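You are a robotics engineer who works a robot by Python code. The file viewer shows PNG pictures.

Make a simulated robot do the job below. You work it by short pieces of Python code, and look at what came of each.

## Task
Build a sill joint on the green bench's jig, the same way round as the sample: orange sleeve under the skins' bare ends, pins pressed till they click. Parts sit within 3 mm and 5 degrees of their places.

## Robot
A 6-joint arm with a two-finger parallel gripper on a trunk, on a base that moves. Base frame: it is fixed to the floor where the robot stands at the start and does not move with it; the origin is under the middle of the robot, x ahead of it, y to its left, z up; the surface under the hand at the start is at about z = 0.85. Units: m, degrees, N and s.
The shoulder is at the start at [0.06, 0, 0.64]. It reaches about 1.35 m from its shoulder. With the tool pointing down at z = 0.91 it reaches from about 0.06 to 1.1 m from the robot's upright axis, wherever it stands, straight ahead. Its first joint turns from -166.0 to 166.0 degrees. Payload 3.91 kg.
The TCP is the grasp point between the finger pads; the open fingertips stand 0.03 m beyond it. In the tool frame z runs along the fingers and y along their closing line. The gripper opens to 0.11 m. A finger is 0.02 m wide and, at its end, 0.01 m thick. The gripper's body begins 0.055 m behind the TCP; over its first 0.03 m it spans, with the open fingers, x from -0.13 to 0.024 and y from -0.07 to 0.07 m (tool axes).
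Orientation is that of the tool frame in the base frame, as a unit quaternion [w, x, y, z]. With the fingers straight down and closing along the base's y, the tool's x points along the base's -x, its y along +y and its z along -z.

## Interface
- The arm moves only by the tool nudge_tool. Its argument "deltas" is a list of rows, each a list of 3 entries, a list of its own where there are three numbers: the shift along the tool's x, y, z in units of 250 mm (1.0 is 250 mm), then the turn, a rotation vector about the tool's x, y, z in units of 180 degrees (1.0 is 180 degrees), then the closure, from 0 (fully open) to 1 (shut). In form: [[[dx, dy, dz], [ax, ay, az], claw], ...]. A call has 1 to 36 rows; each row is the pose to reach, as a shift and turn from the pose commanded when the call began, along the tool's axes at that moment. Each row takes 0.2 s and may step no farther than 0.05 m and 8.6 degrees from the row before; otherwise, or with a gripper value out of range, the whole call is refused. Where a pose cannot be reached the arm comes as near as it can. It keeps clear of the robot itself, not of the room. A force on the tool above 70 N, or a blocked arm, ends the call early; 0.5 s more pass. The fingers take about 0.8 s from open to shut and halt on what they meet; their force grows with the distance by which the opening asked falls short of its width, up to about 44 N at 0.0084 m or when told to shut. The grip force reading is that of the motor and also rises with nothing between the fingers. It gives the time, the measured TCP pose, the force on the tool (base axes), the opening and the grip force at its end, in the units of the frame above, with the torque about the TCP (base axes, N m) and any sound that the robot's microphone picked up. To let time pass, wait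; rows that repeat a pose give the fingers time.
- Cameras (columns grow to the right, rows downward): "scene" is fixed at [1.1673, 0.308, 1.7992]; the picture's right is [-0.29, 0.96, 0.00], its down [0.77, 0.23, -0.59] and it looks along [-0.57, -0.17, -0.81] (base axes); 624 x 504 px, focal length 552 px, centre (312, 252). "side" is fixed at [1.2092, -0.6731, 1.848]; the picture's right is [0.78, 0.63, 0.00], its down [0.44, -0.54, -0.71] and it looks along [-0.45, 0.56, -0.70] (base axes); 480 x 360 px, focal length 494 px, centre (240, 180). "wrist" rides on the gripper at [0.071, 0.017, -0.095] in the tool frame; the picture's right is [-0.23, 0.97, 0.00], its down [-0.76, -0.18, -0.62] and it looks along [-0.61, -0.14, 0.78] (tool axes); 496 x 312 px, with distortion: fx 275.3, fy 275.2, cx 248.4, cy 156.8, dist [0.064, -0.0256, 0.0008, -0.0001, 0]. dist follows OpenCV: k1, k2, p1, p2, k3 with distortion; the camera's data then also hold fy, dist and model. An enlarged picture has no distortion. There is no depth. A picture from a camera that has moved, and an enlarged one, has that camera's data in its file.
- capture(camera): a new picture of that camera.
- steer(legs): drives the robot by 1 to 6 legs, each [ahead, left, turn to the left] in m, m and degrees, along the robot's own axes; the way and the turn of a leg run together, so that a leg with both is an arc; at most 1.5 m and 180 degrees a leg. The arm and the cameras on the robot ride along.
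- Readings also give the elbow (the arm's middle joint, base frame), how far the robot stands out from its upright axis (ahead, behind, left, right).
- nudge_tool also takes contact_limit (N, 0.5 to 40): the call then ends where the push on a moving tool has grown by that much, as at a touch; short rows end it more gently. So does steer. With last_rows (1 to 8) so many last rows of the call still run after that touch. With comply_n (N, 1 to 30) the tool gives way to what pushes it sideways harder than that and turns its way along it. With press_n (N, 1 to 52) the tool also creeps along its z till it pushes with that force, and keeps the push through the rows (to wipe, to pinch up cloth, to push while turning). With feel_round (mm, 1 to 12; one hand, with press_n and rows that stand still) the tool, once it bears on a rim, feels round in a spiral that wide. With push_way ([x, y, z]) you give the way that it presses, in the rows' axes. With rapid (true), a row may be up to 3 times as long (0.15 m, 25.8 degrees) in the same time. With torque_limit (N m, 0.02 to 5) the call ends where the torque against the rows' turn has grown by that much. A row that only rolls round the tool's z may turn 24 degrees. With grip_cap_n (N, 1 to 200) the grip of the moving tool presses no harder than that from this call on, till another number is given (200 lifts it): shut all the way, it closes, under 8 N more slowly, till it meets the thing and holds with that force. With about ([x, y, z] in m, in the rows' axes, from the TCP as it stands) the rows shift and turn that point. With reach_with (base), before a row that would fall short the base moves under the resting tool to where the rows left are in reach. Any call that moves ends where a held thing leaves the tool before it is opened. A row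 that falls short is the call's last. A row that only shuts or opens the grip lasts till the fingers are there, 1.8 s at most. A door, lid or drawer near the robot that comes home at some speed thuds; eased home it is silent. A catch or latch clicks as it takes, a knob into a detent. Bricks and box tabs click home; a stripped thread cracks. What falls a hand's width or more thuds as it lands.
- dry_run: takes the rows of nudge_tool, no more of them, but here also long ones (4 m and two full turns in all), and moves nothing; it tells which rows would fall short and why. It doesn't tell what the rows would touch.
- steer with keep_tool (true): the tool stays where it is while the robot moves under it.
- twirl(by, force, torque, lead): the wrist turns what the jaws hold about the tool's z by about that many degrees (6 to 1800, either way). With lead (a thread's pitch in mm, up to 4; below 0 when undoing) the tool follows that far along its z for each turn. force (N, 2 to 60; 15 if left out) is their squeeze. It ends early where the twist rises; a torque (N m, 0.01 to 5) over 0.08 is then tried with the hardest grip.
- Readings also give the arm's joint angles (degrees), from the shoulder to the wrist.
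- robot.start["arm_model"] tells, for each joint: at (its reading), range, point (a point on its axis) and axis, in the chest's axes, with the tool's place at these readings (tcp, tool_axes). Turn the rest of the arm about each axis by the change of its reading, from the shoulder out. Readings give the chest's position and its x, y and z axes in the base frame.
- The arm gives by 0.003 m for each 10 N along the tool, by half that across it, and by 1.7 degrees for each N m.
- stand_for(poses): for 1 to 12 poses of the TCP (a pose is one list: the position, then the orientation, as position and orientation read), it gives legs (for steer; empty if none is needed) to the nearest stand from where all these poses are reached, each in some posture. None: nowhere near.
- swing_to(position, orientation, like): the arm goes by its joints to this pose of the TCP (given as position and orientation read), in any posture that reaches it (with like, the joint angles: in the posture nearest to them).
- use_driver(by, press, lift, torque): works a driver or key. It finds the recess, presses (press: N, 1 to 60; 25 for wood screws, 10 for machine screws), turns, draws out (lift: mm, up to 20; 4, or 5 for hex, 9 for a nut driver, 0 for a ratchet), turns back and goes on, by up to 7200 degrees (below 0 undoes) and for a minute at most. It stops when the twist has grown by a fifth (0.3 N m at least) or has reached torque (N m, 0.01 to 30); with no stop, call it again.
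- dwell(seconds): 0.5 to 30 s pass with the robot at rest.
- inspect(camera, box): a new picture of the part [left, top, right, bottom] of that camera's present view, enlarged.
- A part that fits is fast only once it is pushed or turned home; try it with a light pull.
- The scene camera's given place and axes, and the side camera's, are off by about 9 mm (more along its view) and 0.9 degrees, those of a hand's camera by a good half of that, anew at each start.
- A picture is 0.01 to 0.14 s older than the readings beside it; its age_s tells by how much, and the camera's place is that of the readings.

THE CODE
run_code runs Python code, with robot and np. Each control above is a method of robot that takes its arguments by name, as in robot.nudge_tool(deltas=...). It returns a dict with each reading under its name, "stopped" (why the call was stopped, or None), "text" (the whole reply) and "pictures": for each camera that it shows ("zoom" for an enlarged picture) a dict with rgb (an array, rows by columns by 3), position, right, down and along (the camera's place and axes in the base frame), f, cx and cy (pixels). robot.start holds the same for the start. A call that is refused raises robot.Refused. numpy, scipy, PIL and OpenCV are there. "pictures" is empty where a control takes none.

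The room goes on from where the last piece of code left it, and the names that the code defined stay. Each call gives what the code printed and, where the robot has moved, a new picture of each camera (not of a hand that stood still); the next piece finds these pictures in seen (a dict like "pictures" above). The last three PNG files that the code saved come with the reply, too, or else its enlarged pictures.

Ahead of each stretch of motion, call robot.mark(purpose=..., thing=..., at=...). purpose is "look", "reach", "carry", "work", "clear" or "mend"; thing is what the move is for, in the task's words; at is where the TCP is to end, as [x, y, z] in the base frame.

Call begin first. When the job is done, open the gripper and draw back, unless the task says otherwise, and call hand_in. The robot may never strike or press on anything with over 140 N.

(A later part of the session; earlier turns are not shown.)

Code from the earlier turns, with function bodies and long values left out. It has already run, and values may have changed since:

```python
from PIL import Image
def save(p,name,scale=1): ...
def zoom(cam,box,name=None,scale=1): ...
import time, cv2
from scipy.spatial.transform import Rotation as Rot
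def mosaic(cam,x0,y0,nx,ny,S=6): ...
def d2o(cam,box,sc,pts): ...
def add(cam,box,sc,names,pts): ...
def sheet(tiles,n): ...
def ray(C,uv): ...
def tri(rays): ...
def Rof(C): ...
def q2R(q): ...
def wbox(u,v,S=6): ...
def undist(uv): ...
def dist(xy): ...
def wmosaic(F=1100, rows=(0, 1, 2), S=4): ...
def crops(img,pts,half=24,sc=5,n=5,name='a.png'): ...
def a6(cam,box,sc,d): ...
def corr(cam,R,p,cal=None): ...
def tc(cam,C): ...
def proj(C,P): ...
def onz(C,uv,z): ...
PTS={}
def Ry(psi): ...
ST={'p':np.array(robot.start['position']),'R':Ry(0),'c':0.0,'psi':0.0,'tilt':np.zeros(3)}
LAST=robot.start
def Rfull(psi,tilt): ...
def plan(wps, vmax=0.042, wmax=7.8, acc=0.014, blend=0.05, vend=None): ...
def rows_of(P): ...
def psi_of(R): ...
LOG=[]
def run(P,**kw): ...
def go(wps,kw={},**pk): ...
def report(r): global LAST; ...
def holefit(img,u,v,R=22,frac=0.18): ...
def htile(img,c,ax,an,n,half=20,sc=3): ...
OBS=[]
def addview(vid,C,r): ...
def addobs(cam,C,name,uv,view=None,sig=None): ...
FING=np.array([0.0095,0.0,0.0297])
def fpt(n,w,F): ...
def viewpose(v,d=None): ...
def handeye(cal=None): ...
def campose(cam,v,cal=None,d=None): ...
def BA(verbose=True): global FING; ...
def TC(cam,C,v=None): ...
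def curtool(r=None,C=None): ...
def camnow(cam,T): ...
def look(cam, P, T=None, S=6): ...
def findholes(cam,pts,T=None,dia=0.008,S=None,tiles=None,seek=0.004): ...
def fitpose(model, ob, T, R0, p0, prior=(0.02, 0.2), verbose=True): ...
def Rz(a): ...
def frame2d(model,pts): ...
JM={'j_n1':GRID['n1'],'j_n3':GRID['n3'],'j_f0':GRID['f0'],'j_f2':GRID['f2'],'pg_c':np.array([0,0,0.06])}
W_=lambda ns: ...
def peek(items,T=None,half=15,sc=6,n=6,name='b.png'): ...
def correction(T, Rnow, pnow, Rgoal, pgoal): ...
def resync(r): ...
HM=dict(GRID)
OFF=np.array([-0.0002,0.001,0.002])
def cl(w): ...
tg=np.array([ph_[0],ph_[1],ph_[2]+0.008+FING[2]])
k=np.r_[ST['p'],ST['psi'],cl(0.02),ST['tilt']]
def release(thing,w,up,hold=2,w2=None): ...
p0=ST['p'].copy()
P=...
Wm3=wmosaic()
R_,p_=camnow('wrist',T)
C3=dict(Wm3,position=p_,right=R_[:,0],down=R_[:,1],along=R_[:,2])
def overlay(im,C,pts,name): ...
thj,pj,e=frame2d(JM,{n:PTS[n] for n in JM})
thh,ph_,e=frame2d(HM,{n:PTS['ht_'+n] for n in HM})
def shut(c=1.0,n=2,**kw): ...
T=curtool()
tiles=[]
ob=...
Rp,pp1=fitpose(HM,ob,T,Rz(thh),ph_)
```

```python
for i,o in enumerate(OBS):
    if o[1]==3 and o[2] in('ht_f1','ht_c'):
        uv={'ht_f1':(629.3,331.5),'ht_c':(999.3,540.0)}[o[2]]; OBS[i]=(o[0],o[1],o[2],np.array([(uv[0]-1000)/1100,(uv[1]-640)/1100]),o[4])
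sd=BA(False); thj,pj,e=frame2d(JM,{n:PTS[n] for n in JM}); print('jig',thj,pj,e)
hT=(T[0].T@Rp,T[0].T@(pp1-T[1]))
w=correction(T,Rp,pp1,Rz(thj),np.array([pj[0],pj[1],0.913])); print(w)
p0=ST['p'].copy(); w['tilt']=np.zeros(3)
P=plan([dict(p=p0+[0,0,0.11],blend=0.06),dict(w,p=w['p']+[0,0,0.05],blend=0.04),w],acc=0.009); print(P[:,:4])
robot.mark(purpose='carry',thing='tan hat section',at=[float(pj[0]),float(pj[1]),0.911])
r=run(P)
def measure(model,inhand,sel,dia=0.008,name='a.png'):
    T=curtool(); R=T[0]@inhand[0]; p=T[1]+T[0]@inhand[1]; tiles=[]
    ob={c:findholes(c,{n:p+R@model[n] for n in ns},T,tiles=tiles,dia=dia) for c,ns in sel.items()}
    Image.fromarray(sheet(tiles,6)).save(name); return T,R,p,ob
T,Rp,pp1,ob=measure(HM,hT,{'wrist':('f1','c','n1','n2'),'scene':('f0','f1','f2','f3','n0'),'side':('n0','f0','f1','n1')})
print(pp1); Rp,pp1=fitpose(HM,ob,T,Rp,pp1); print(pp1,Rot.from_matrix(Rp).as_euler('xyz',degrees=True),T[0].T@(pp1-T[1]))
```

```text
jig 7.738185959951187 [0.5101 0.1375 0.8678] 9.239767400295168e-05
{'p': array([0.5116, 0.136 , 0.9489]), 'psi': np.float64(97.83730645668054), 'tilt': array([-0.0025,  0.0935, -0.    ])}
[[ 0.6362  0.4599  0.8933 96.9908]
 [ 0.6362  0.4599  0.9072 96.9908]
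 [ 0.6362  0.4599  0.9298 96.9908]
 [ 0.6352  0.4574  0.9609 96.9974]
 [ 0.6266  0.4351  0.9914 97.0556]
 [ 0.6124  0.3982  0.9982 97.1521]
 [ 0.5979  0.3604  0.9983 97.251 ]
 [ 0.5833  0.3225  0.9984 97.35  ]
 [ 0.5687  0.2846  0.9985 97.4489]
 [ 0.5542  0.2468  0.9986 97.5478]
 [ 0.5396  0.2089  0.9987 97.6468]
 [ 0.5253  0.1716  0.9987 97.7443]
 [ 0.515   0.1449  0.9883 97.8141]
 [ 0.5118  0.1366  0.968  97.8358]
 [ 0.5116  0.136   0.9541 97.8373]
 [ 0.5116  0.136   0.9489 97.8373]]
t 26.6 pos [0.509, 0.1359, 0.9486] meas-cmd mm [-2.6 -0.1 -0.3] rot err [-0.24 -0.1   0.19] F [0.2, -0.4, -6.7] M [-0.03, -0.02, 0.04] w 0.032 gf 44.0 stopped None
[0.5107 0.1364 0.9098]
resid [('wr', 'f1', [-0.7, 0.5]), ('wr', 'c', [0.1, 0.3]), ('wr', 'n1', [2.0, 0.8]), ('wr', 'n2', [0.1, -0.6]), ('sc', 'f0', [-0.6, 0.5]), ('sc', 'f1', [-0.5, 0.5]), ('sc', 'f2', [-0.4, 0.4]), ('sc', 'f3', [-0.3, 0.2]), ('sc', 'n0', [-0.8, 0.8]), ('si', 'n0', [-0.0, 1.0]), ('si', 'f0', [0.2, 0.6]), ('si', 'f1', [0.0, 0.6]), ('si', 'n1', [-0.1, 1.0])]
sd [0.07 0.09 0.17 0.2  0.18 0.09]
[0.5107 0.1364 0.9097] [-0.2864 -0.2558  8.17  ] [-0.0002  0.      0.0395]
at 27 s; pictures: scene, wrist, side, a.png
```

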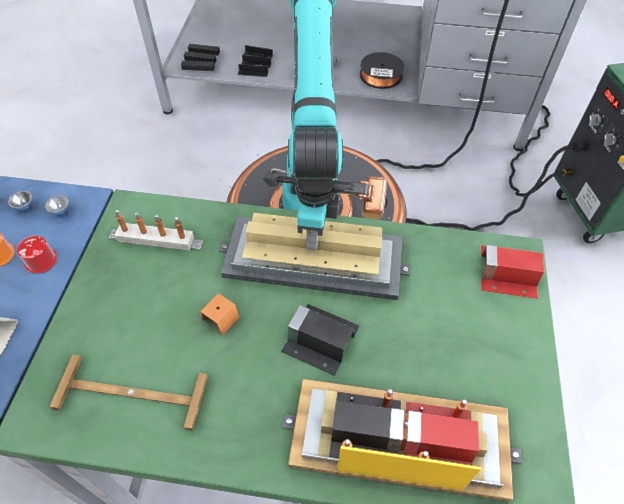

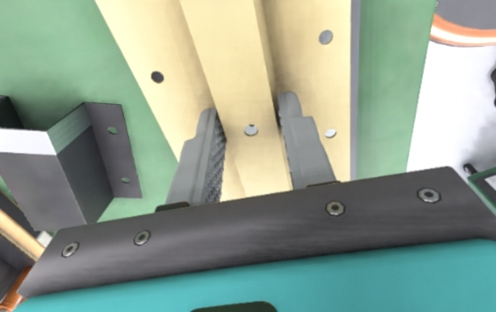

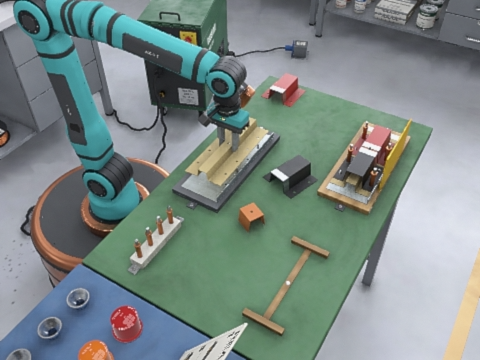

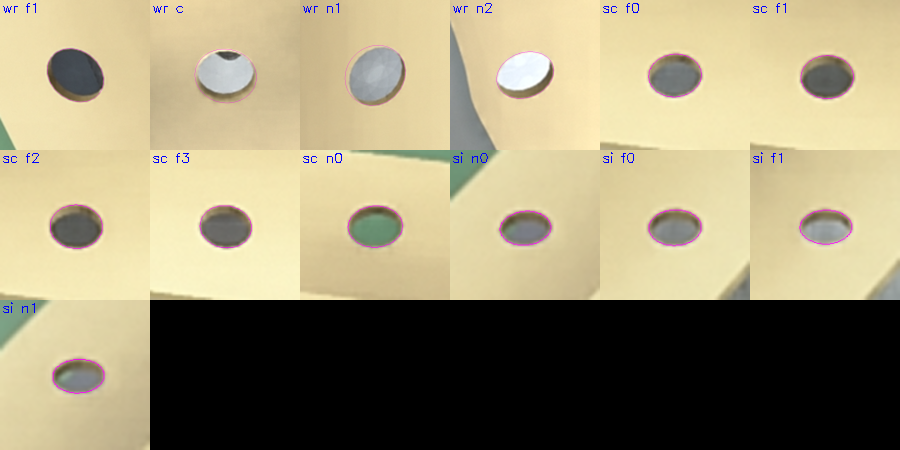

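```python
Rp,pp1=fitpose(HM,{c:ob[c] for c in('scene','side')},T,Rp,pp1); print(pp1,Rot.from_matrix(Rp).as_euler('xyz',degrees=True))
w1=correction(T,Rp,pp1,Rz(thj),np.array([pj[0],pj[1],0.906])); w2=correction(T,Rp,pp1,Rz(thj),np.array([pj[0],pj[1],0.8695]))
print(w1,w2,ST['p'])
P=plan([dict(w1,blend=0.001),w2],vmax=0.005,acc=0.003); print(P[:,:3])
r=run(P,contact_limit=9)
if r['stopped']: resync(r)
T,Rp,pp1,ob=measure(HM,hT,{'scene':('f0','f2'),'side':('f0','n1')})
print(pp1,Rot.from_matrix(Rp).as_euler('xyz',degrees=True))
z=zoom('side',[170,110,290,220],'b.png',2); z=zoom('scene',[215,195,415,305],'c.png',1.5)
```

```text
resid [('sc', 'f0', [-0.1, -0.1]), ('sc', 'f1', [-0.0, 0.0]), ('sc', 'f2', [0.0, 0.0]), ('sc', 'f3', [0.2, -0.0]), ('sc', 'n0', [0.0, -0.0]), ('si', 'n0', [-0.0, 0.0]), ('si', 'f0', [0.0, 0.1]), ('si', 'f1', [0.0, -0.0]), ('si', 'n1', [0.0, 0.0])]
sd [0.34 0.21 0.5  0.36 0.37 0.22]
[0.5106 0.1367 0.91  ] [-0.2206 -0.123   8.0671]
{'p': array([0.5111, 0.1366, 0.9448]), 'psi': np.float64(97.50889677300817), 'tilt': array([ 0.202 ,  0.1515, -0.0002])} {'p': array([0.5111, 0.1366, 0.9083]), 'psi': np.float64(97.50889677300817), 'tilt': array([ 0.202 ,  0.1515, -0.0002])} [0.5116 0.136  0.9489]
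[[0.5114 0.1363 0.9472]
 [0.5111 0.1366 0.9427]
 [0.5111 0.1366 0.938 ]
 [0.5111 0.1366 0.9333]
 [0.5111 0.1366 0.9286]
 [0.5111 0.1366 0.9239]
 [0.5111 0.1366 0.9192]
 [0.5111 0.1366 0.9145]
 [0.5111 0.1366 0.91  ]
 [0.5111 0.1366 0.9083]]
t 29.2 pos [0.5091, 0.136, 0.9115] meas-cmd mm [-2.  -0.6  3.2] rot err [ 0.04 -0.05  0.03] F [0.6, -0.6, -4.3] M [-0.14, -0.21, 0.0] w 0.032 gf 44.1 stopped None
[0.5099 0.1369 0.8722] [ 0.1095 -0.158   7.555 ]
at 29 s; pictures: scene, wrist, side, a.png, b.png, c.png
```

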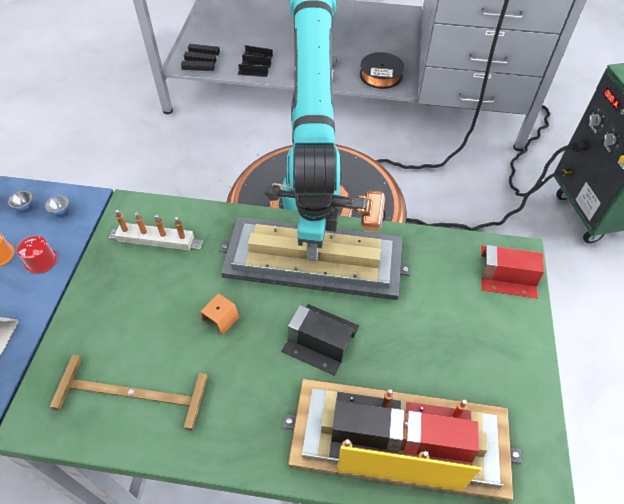

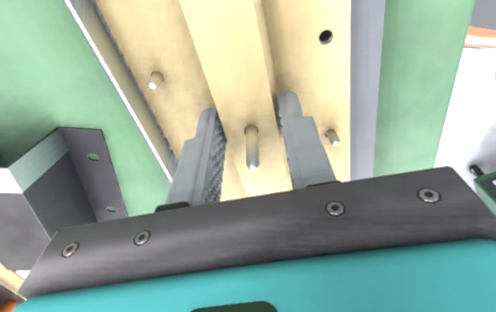

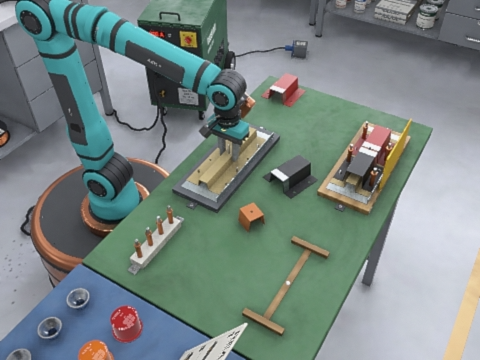

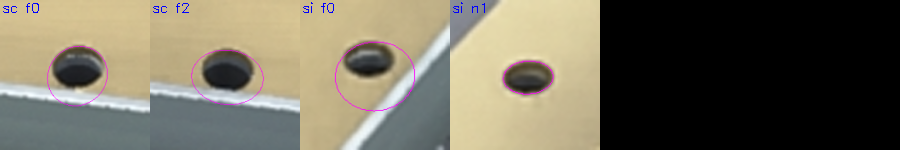

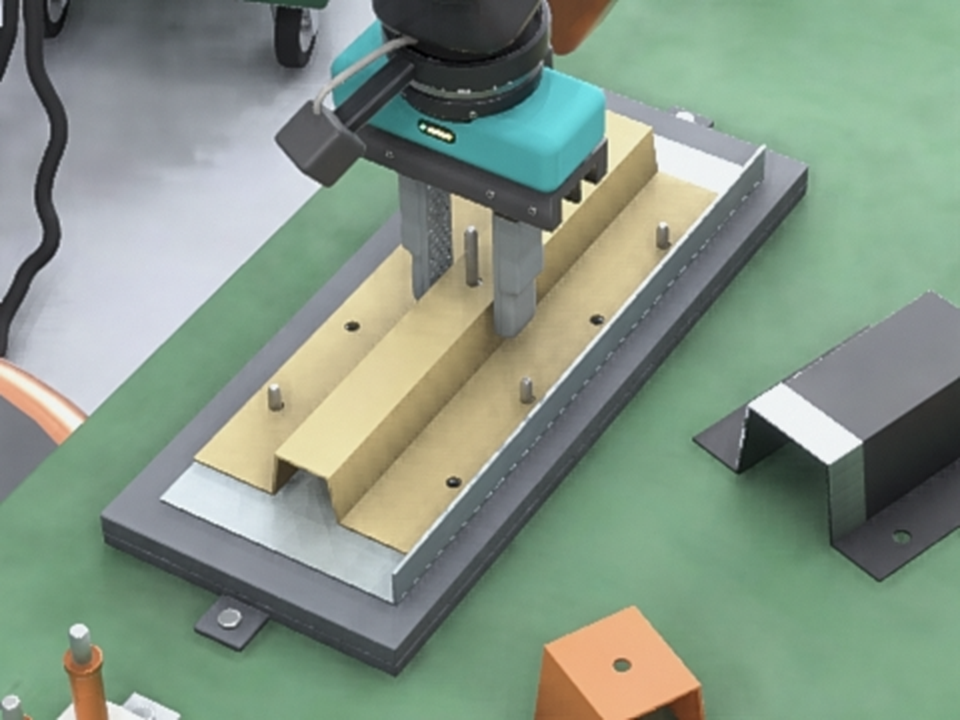

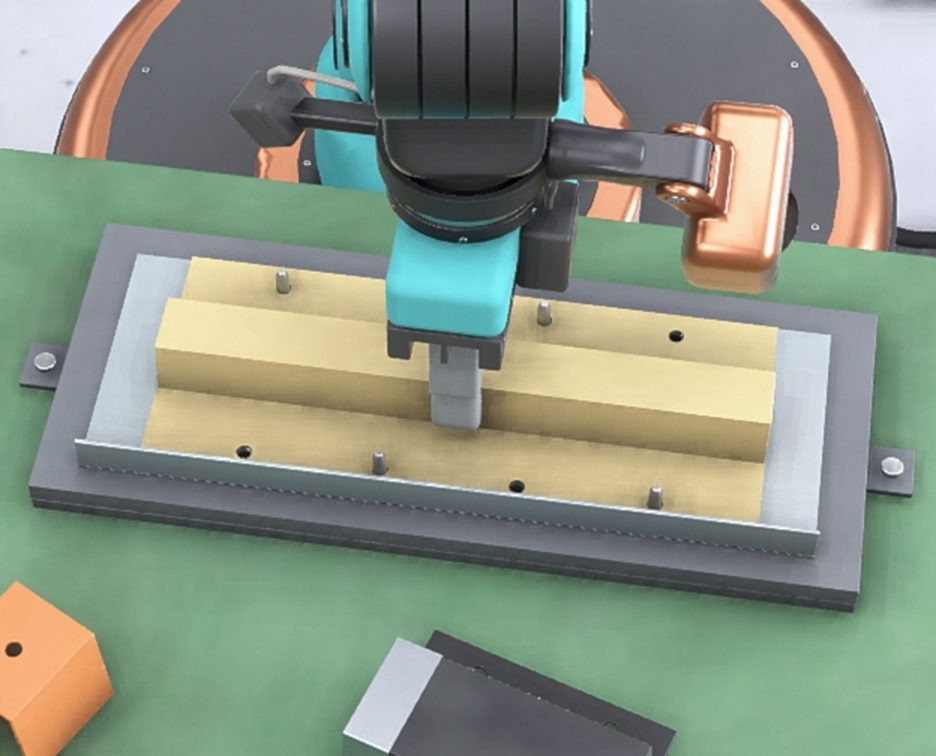

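```python
r=release('tan hat section',0.046,0.06,w2=0.055)
sl=PTS['sl_c']; d=PTS['slt_b']+PTS['slt_c']-PTS['slt_a']-PTS['slt_d']; d2=PTS['slt_c']+PTS['slt_d']-PTS['slt_a']-PTS['slt_b']; ths=(np.degrees(np.arctan2(d[1],d[0]))+np.degrees(np.arctan2(d2[1],d2[0]))+90)/2
SM={n:Rz(ths).T@(PTS[n]-sl) for n in('slt_a','slt_b','slt_c','slt_d')}; SM['c']=np.zeros(3)
tg=np.array([sl[0],sl[1],sl[2]-0.024+FING[2]]); OFF=np.array([-0.0008,0.0,0.002]); p0=ST['p'].copy()
P=plan([dict(p=p0+[0.02,-0.015,0.012],psi=ST['psi']+6,blend=0.02),dict(p=tg-OFF+[0,0,0.075],psi=ths+90,c=cl(0.07),tilt=[0,0,0],blend=0.045),dict(p=tg-OFF)],acc=0.011); print(P[:,:5])
dr=robot.dry_run(deltas=rows_of(P))['text']; print(dr)
if dr.startswith('every row'):
    robot.mark(purpose='reach',thing='orange sleeve',at=[float(x) for x in tg])
    r=run(P); T=curtool(); print(T[1]-tg,psi_of(T[0]),r['joint angles'])
    Wm4=wmosaic(); R_,p_=camnow('wrist',T); C4=dict(Wm4,position=p_,right=R_[:,0],down=R_[:,1],along=R_[:,2])
    overlay(Wm4['rgb'][:950],C4,{n:p for n,p in PTS.items() if n[:2] in('sl','pg','pi','j_','jb','bk')},'a.png')
```

```text
t 31.3 pos [0.5102, 0.1374, 0.9702] meas-cmd mm [-0.9  0.8  1.9] rot err [0.1  0.19 0.2 ] F [-0.4, 0.0, -0.4] M [0.0, 0.02, -0.01] w 0.0552 gf 0.0 stopped None
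[[  0.5151   0.1336   0.9708  98.7219   0.5014]
 [  0.5258   0.1256   0.9766 101.9567   0.5006]
 [  0.5422   0.1139   0.9798 107.2132   0.4924]
 [  0.564    0.0985   0.9786 114.4914   0.4749]
 [  0.5871   0.0823   0.9774 122.2107   0.4563]
 [  0.6102   0.0661   0.9763 129.9299   0.4377]
 [  0.6334   0.0498   0.9751 137.6492   0.4191]
 [  0.6565   0.0336   0.9739 145.3685   0.4005]
 [  0.6796   0.0174   0.9722 153.0878   0.3819]
 [  0.6981   0.0044   0.9487 159.2513   0.367 ]
 [  0.7001   0.003    0.9206 159.9341   0.3654]
 [  0.7001   0.003    0.9031 159.9341   0.3654]
 [  0.7001   0.003    0.8966 159.9341   0.3654]]
every row is in reach
t 34.3 pos [0.6987, 0.0034, 0.8983] meas-cmd mm [-1.4  0.4  1.7] rot err [-0.02 -0.11  0.14] F [-0.2, 0.2, -0.5] M [-0.01, 0.0, -0.02] w 0.07 gf 0.0 stopped None
[ 0.0003  0.0012 -0.0004] 160.03826273734438 [-0.3, 5.1, 0.0, 102.5, 0.0, 72.2, -159.8]
at 34 s; pictures: scene, wrist, side, a.png
```

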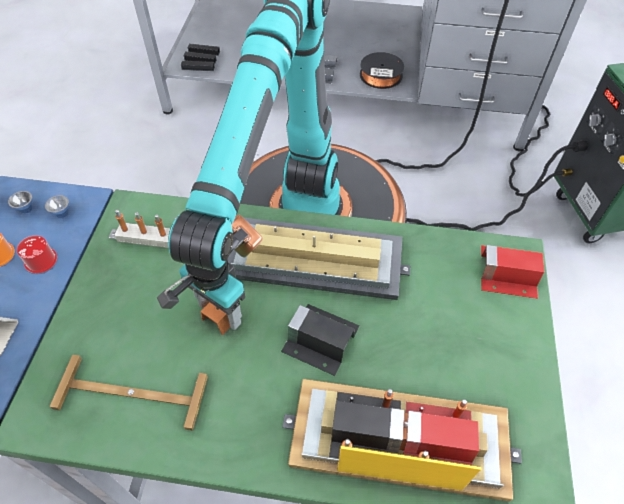

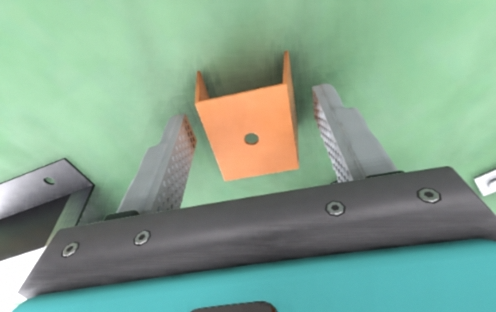

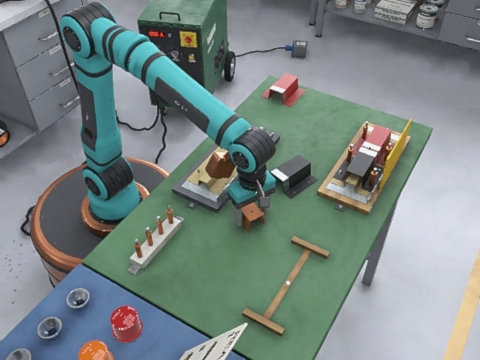

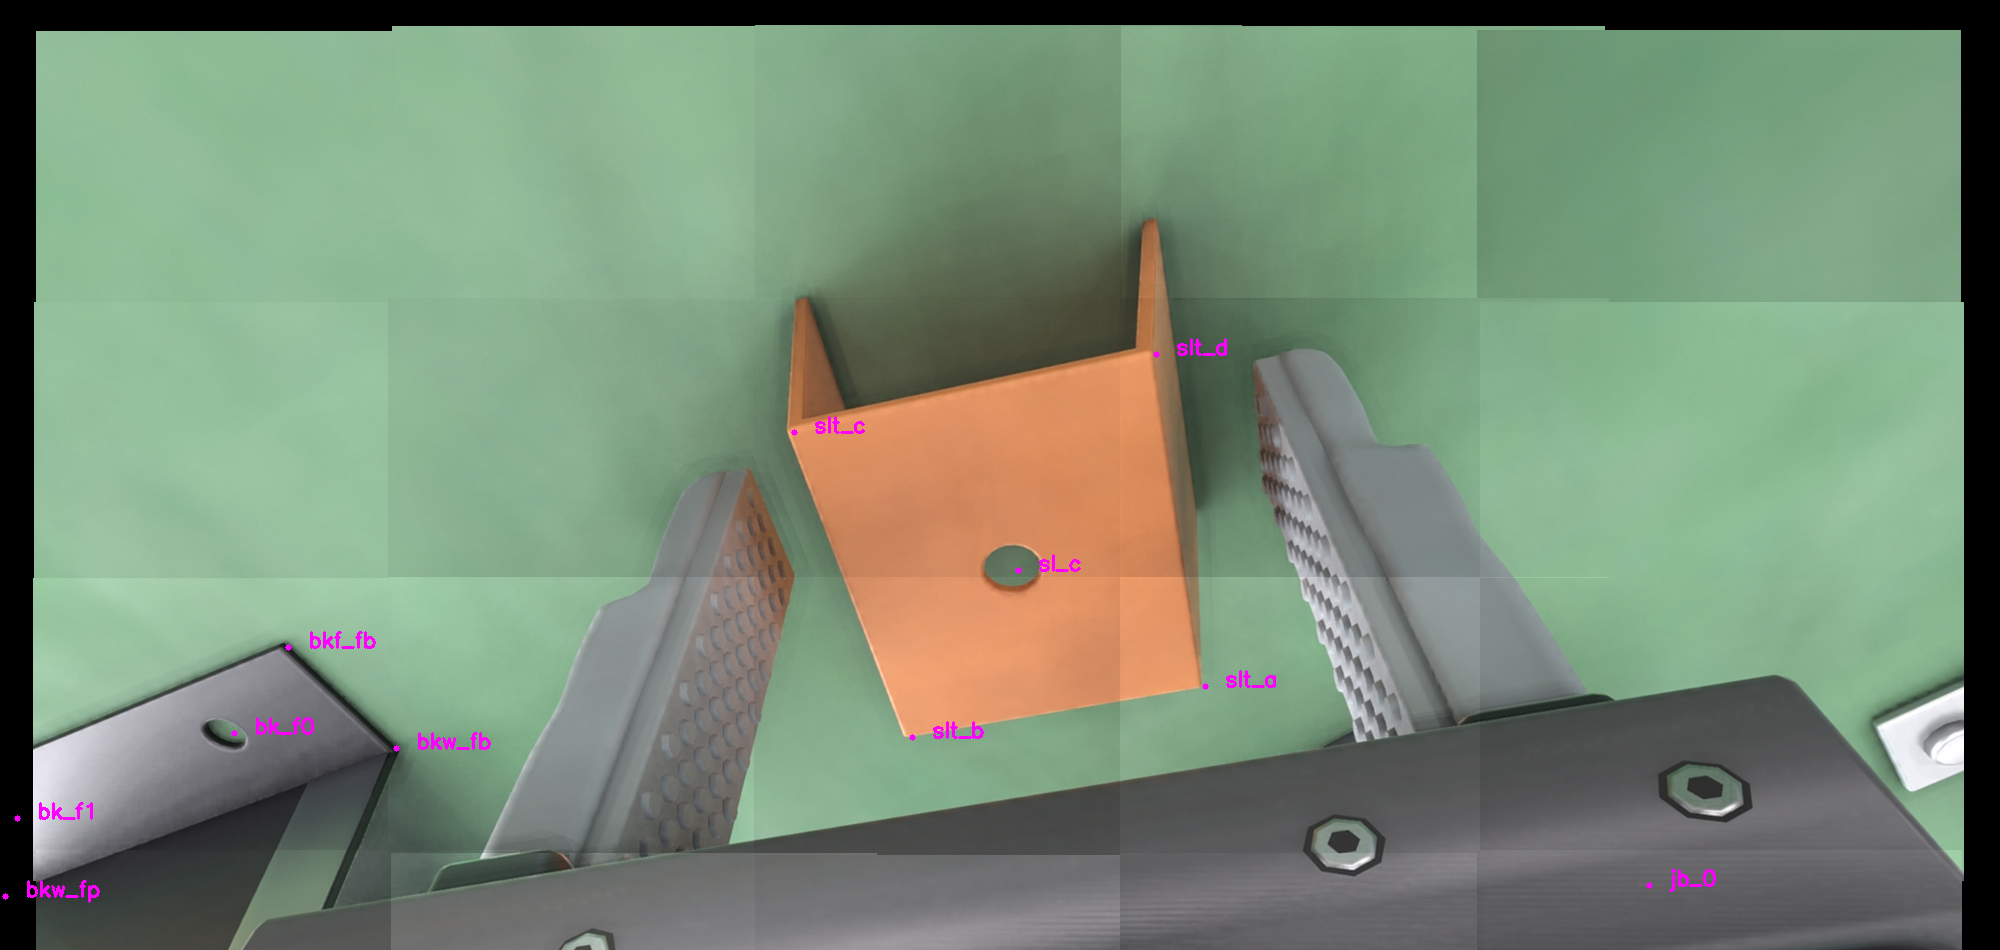

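```python
addview(4,Wm4,LAST)
for n,p in {'sl_c':(1012,568.5),'slt_c':(788,431),'slt_d':(1151.5,354),'slt_a':(1201.5,687),'slt_b':(906,737),'bk_f0':(225,734),'bkf_fb':(283,646.5)}.items(): addobs('wrist',Wm4,n,p,4,0.001)
sd=BA(); thj,pj,e=frame2d(JM,{n:PTS[n] for n in JM}); print('jig',thj,pj,e)
sl=PTS['sl_c']; d=PTS['slt_b']+PTS['slt_c']-PTS['slt_a']-PTS['slt_d']; d2=PTS['slt_c']+PTS['slt_d']-PTS['slt_a']-PTS['slt_b']; ths=(np.degrees(np.arctan2(d[1],d[0]))+np.degrees(np.arctan2(d2[1],d2[0]))+90)/2
SM={n:Rz(ths).T@(PTS[n]-sl) for n in('slt_a','slt_b','slt_c','slt_d')}; SM['c']=np.zeros(3); print(SM,ths)
r=shut()
T=curtool(); tiles=[]
ob={'wrist':findholes('wrist',{'c':sl},T,tiles=tiles)}; Image.fromarray(tiles[0]).save('a.png')
Z=peek([('wrist',n,sl+Rz(ths)@SM[n]) for n in SM],T,n=5,half=30,sc=4)
```

```text
scene [11.  -1.8  2.9] [0.01 0.55 0.25] rms 0.26 sd [2.2 2.4 1.5]
side [ 4.3  0.1 -5.2] [-0.4  -0.3   0.17] rms 0.36 sd [1.9 1.8 1.9]
wrist [ -2.6   2.7 -14.7] [0.17 0.26 0.02] rms 0.29 sd [0.3 0.4 0.7]
FING [0.0096 0.0007 0.0298]
view 0 [-0.2  0.   0.2] [ 0.05  0.01 -0.04] reading-fit [-0.  -0.7 -0.2]
view 1 [ 0.1  0.1 -0.2] [-0.01 -0.01  0.01] reading-fit [-0.1 -0.3 -0. ]
view 2 [ 0.5  0.1 -0. ] [ 0.01  0.01 -0.03] reading-fit [-0.5  0.3 -0.1]
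view 3 [-0.  -0.1  0.3] [-0. -0.  0.] reading-fit [ 0.1 -0.7  0. ]
view 4 [-0.4 -0.3 -0.2] [-0.   -0.    0.05] reading-fit [-0.4 -0.4  0.3]
worst [('side', None, 'bkw_fb', array([1.5, 1.4])), ('scene', None, 'bkw_fb', array([ 0.3, -1.5])), ('side', None, 'slt_a', array([-1. , -0.6])), ('scene', None, 'slt_c', array([-1.1,  0.4])), ('side', None, 'bk_f0', array([ 0.2, -1.1]))]
jig 7.742019820399482 [0.5102 0.1377 0.8677] 8.850803163129584e-05
{'slt_a': array([-0.0211,  0.0249, -0.    ]), 'slt_b': array([0.0208, 0.0247, 0.0003]), 'slt_c': array([ 0.0209, -0.0247,  0.0004]), 'slt_d': array([-0.021 , -0.0248,  0.0004]), 'c': array([0., 0., 0.])} 69.83267297918754
t 35.3 pos [0.6983, 0.0035, 0.8988] meas-cmd mm [-1.8  0.5  2.2] rot err [0.   0.   0.14] F [0.2, 0.4, 0.1] M [0.0, -0.02, 0.01] w 0.0472 gf 43.7 stopped None
{'mean force': [0.22, 0.0, 0.44]}
at 35 s; pictures: scene, wrist, side, a.png, t1.png, b.png
```

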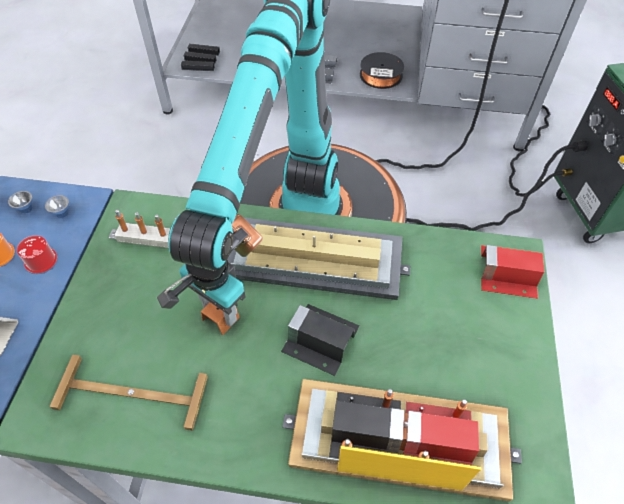

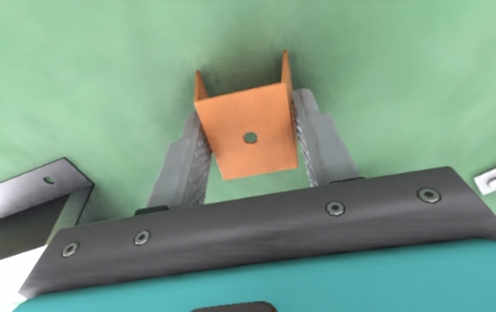

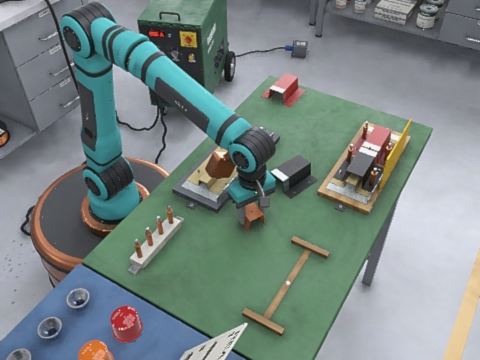

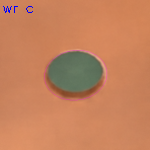

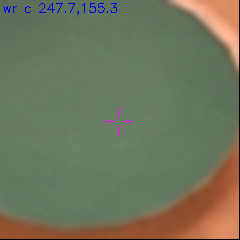

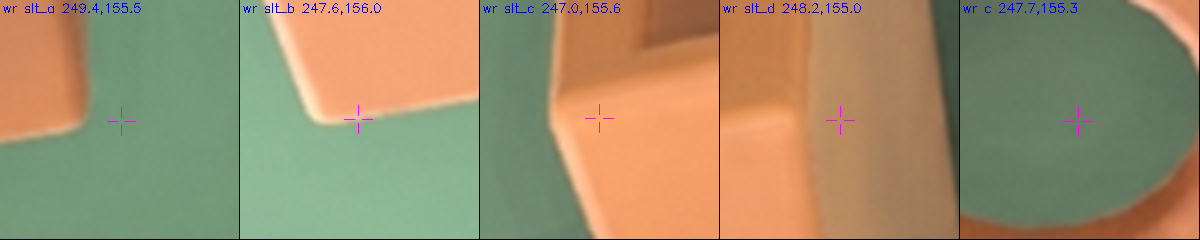

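```python
def picks(Z,dd,ob):
    for k,d in dd.items():
        z,uv=Z[k]; ob.setdefault(k[0],{})[k[1]]=(uv+d-[z['cx'],z['cy']])/z['f']
    return ob
ob=picks(Z,{('wrist','slt_a'):(-8.5,2),('wrist','slt_b'):(-11.2,1.7),('wrist','slt_c'):(-12.5,-0.5),('wrist','slt_d'):(-9.8,-2)},ob)
Rp,pp1=fitpose(SM,ob,T,Rz(ths),sl,prior=(0.02,[0.003,0.003,0.1])); print(pp1,Rot.from_matrix(Rp).as_euler('xyz',degrees=True),T[0].T@(pp1-T[1]))
sT=(T[0].T@Rp,T[0].T@(pp1-T[1]))
w=correction(T,Rp,pp1,Rz(thj),np.array([pj[0],pj[1],0.938])); print(w); w['tilt']=np.zeros(3)
p0=ST['p'].copy()
P=plan([dict(p=p0+[0,0,0.10],blend=0.06),dict(w,p=w['p']+[0,0,0.058],blend=0.035),w],acc=0.01); print(P[:,:4])
robot.mark(purpose='carry',thing='orange sleeve',at=[float(pj[0]),float(pj[1]),0.92])
r=run(P)
T,Rp,pp1,ob=measure(SM,sT,{'wrist':('c',)})
print(pp1,Rot.from_matrix(Rp).as_euler('xyz',degrees=True))
Z=peek([(c,n,pp1+Rp@SM[n]) for c in('scene','side') for n in SM],T,n=5,half=20,sc=5)
```

```text
resid [('wr', 'c', [-0.5, -0.6]), ('wr', 'slt_a', [0.2, 0.0]), ('wr', 'slt_b', [0.6, 0.2]), ('wr', 'slt_c', [-0.3, -0.4]), ('wr', 'slt_d', [0.2, 0.7])]
sd [0.13 0.09 0.23 0.16 0.15 0.11]
[0.7003 0.0037 0.8932] [ 0.0113 -0.0431 69.7218] [0.0013 0.0001 0.0055]
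{'p': array([0.5111, 0.1376, 0.9414]), 'psi': np.float64(97.95438116037033), 'tilt': array([-0.017 ,  0.0412,  0.    ])}
[[  0.7001   0.003    0.9024 159.9341]
 [  0.7001   0.003    0.918  159.9341]
 [  0.7      0.003    0.9432 159.8969]
 [  0.6939   0.0074   0.977  157.8983]
 [  0.672    0.023    0.9965 150.7102]
 [  0.6489   0.0394   0.9974 143.1453]
 [  0.6258   0.0559   0.9977 135.5804]
 [  0.6028   0.0723   0.9981 128.0154]
 [  0.5797   0.0887   0.9984 120.4505]
 [  0.5566   0.1052   0.9987 112.8855]
 [  0.5336   0.1216   0.9991 105.3206]
 [  0.5145   0.1352   0.9874  99.0772]
 [  0.5111   0.1376   0.9628  97.9544]
 [  0.5111   0.1376   0.9472  97.9544]
 [  0.5111   0.1376   0.9414  97.9544]]
t 38.8 pos [0.5095, 0.1396, 0.9422] meas-cmd mm [-1.6  2.   0.8] rot err [ 0.05  0.41 -0.09] F [-0.4, -0.4, -1.3] M [0.03, -0.01, 0.0] w 0.0472 gf 44.2 stopped None
[0.5105 0.1388 0.9377] [0.102  0.3168 7.7586]
at 39 s; pictures: scene, wrist, side, a.png, t1.png, b.png
```

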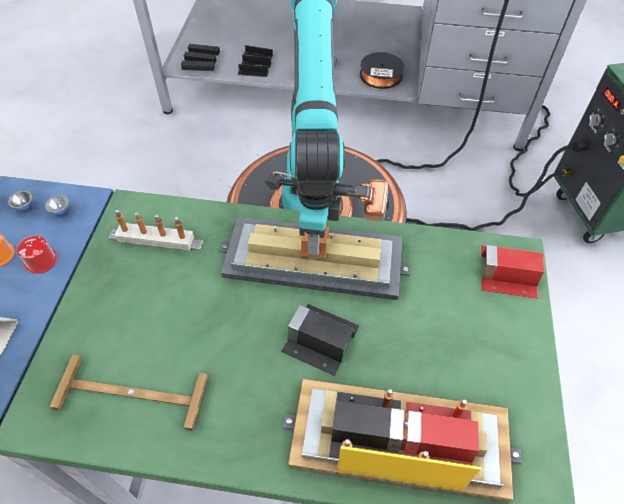

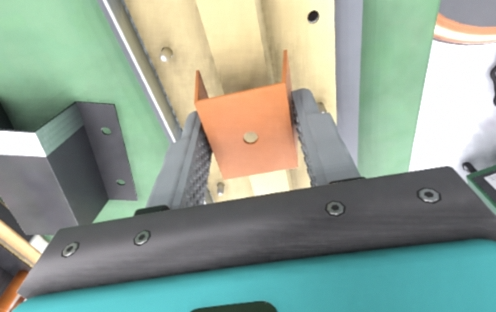

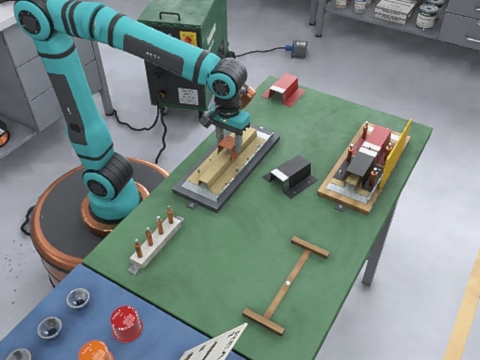

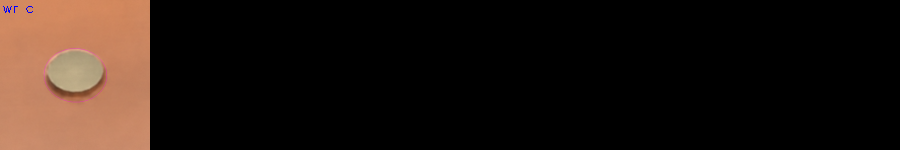

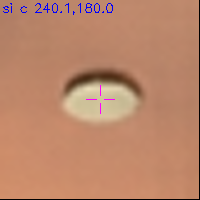

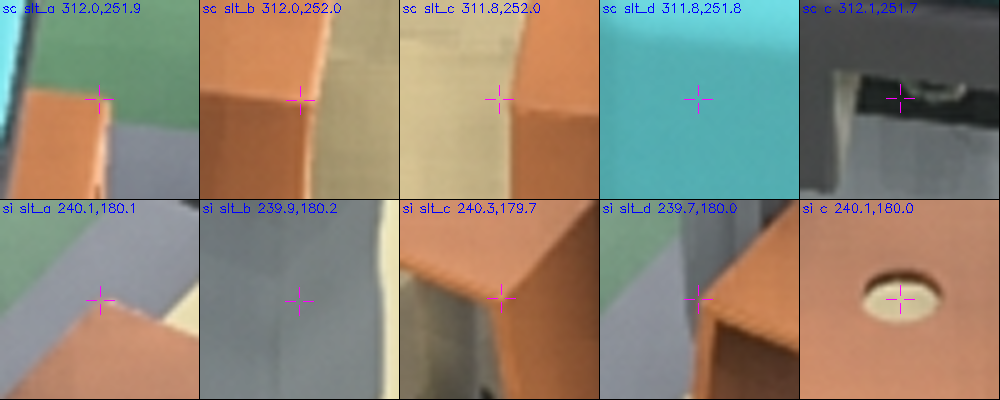

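```python
o2=picks(Z,{('scene','slt_a'):(2.6,-0.8),('scene','slt_b'):(2.8,0.4),('scene','slt_c'):(2.2,1.4),('side','slt_a'):(0.6,-0.2),('side','slt_c'):(0,0),('side','slt_d'):(1.4,0.2),('side','c'):(0.4,-0.7)},{})
Rp,pp1=fitpose(SM,o2,T,Rp,pp1,prior=(0.002,0.003)); print(pp1,Rot.from_matrix(Rp).as_euler('xyz',degrees=True))
w1=correction(T,Rp,pp1,Rz(thj),np.array([pj[0],pj[1],0.934])); w2=correction(T,Rp,pp1,Rz(thj),np.array([pj[0],pj[1],0.9122]))
print(w1,w2,ST['p'])
P=plan([dict(w1,blend=0.001),w2],vmax=0.005,acc=0.003); print(P[:,:3])
r=run(P,contact_limit=5)
if r['stopped']: resync(r)
T=curtool(); Rp=T[0]@sT[0]; pp1=T[1]+T[0]@sT[1]; print(pp1,Rot.from_matrix(Rp).as_euler('xyz',degrees=True))
z=zoom('side',[190,125,270,185],'b.png',2); z=look('wrist',pp1+[0,-0.01,-0.01],T,S=2); save(z,'a.png',2)
```

```text
resid [('sc', 'slt_a', [-0.2, 1.0]), ('sc', 'slt_b', [-0.3, 0.1]), ('sc', 'slt_c', [0.2, -0.6]), ('si', 'slt_a', [-0.1, -0.1]), ('si', 'slt_c', [0.4, -0.3]), ('si', 'slt_d', [-0.7, -0.4]), ('si', 'c', [0.1, 0.3])]
sd [0.34 0.22 0.41 0.17 0.17 0.16]
[0.5101 0.1395 0.9372] [0.1406 0.333  7.7925]
{'p': array([0.5111, 0.1358, 0.9382]), 'psi': np.float64(97.90467358779543), 'tilt': array([-0.0944, -0.3489, -0.0004])} {'p': array([0.5111, 0.1358, 0.9164]), 'psi': np.float64(97.90467358779543), 'tilt': array([-0.0944, -0.3489, -0.0004])} [0.5111 0.1376 0.9414]
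[[0.5111 0.1368 0.94  ]
 [0.5111 0.1358 0.9359]
 [0.5111 0.1358 0.9314]
 [0.5111 0.1358 0.9269]
 [0.5111 0.1358 0.9224]
 [0.5111 0.1358 0.918 ]
 [0.5111 0.1358 0.9164]]
t 40.3 pos [0.5105, 0.1374, 0.9327] meas-cmd mm [-0.6  1.6 16.3] rot err [ 0.27  0.2  -0.04] F [-0.1, 0.9, -1.1] M [0.0, 0.0, -0.02] w 0.0472 gf 43.7 stopped stopped in row 5: the force on the tool changed by as much as was asked; the commanded pose now lies on the row's line, as far along as the tool got
{'stopped in row 5': "the force on the tool changed by as much as was asked; the commanded pose now lies on the row's line, as far along as the tool got"}
t: 40.3

[0.5108 0.1356 0.9282] [ 0.1785 -0.0936  7.6811]
at 40 s; pictures: scene, wrist, side, b.png, a.png
```

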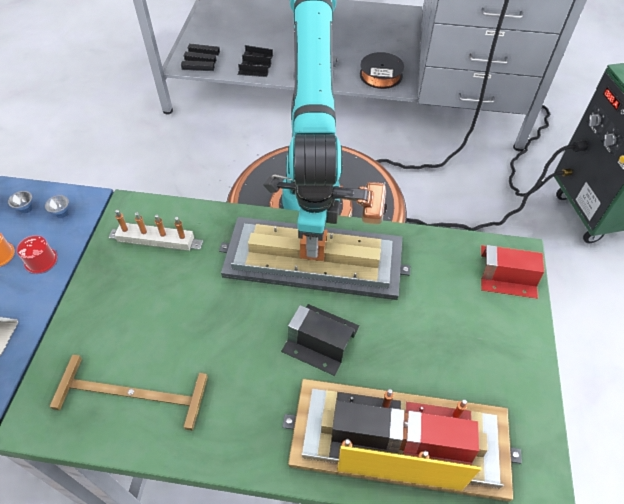

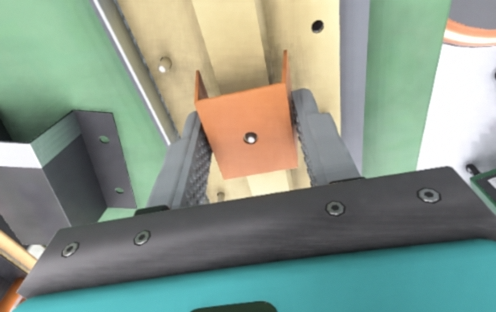

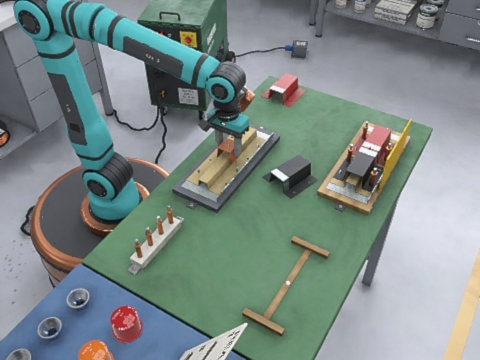

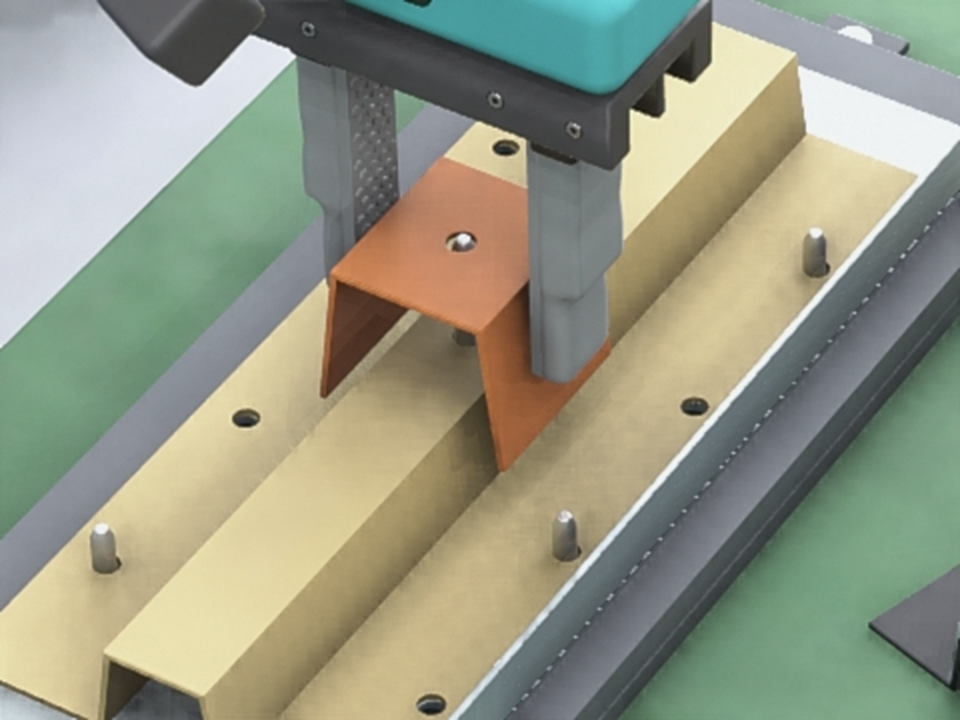

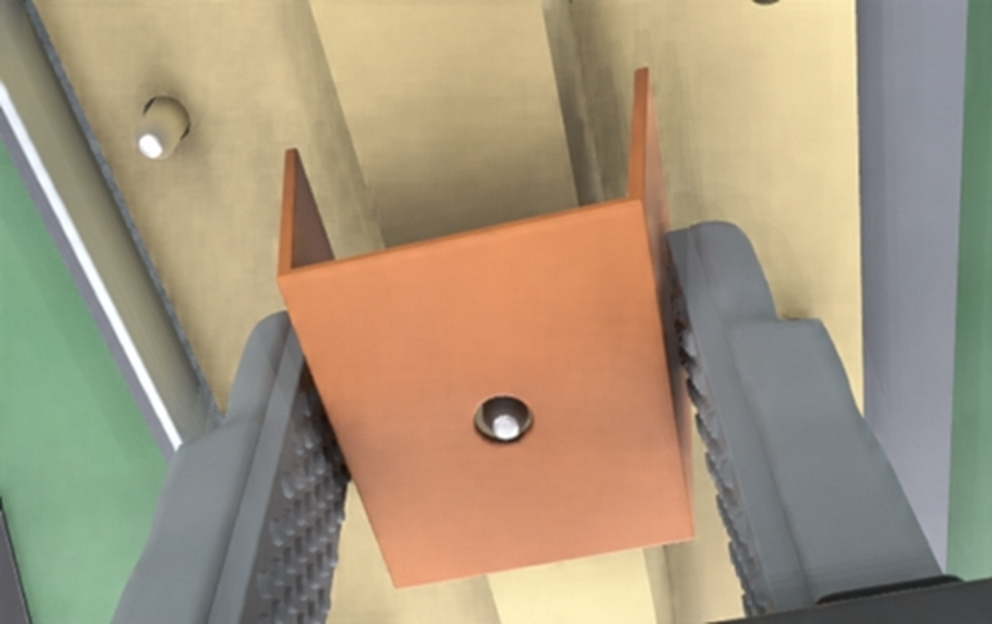

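```python
Z=peek([('wrist','c',pp1)],T,n=1,half=70,sc=4,name='a.png'); print(proj(Z[('wrist','c')][0],PTS['pg_c']))
Z2=peek([('side','c',pp1),('side','pg',PTS['pg_c']),('scene','slt_a',pp1+Rp@SM['slt_a']),('scene','slt_b',pp1+Rp@SM['slt_b']),('scene','slt_c',pp1+Rp@SM['slt_c']),('side','slt_d',pp1+Rp@SM['slt_d'])],T,n=3,half=20,sc=7,name='b.png')
print(ST['p'],LAST['position'],T[1])
```

```text
[258.1413 171.3166]
[0.5121 0.1354 0.9319] [0.5105, 0.1374, 0.9327] [0.5108 0.1368 0.9337]
at 40 s; pictures: a.png, t1.png, b.png
```

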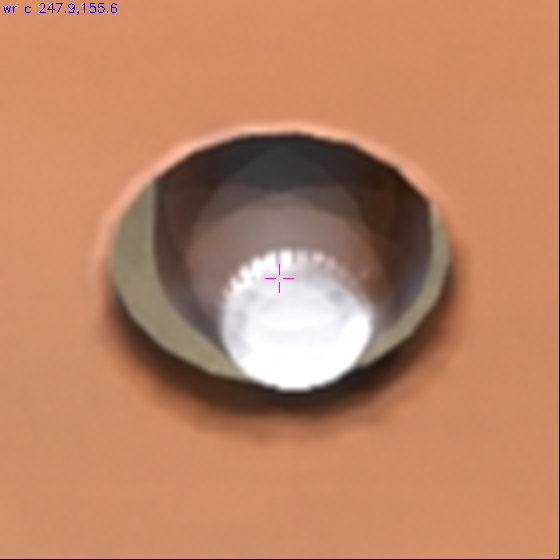

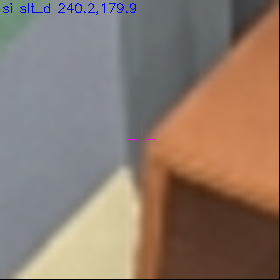

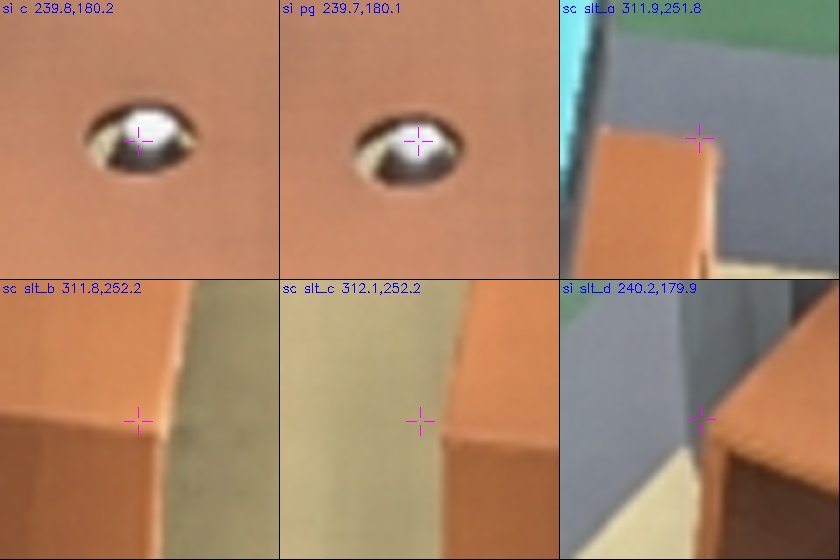

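```python
ST['p']=np.array([0.5111,0.1358,0.9319]); p0=ST['p'].copy(); dxy=np.array([-0.0005,0.0012,0])
P=plan([dict(p=p0+dxy+[0,0,-0.0003],blend=0.0005),dict(p=p0+dxy+[0,0,-0.0155])],vmax=0.004,acc=0.002); print(P[:,:3])
def resync(r,P):
    off=np.array(LOG[-2][2]['position'])-LOG[-2][0]; q=np.array(r['position'])-off
    k=np.argmin(np.abs(P[:,2]-q[2])); ST['p']=np.array([P[k,0],P[k,1],q[2]])
r=run(P,contact_limit=7)
if r['stopped']: resync(r,P)
T=curtool(); Rp=T[0]@sT[0]; pp1=T[1]+T[0]@sT[1]; print(pp1,Rot.from_matrix(Rp).as_euler('xyz',degrees=True))
z=zoom('side',[190,125,270,185],'b.png',2); z=look('wrist',pp1+[0,-0.01,-0.01],T,S=2); save(z,'a.png',2)
```

```text
[[0.5107 0.1368 0.9316]
 [0.5106 0.137  0.9285]
 [0.5106 0.137  0.9246]
 [0.5106 0.137  0.9207]
 [0.5106 0.137  0.9176]
 [0.5106 0.137  0.9164]]
t 41.6 pos [0.5094, 0.1377, 0.9195] meas-cmd mm [-1.2  0.7  3.1] rot err [-0.14  0.25  0.12] F [1.8, 0.5, 3.7] M [0.08, 0.09, -0.03] w 0.0472 gf 43.7 stopped None
[0.5099 0.1367 0.9143] [-0.3203 -0.0452  7.8262]
at 42 s; pictures: scene, wrist, side, b.png, a.png
```

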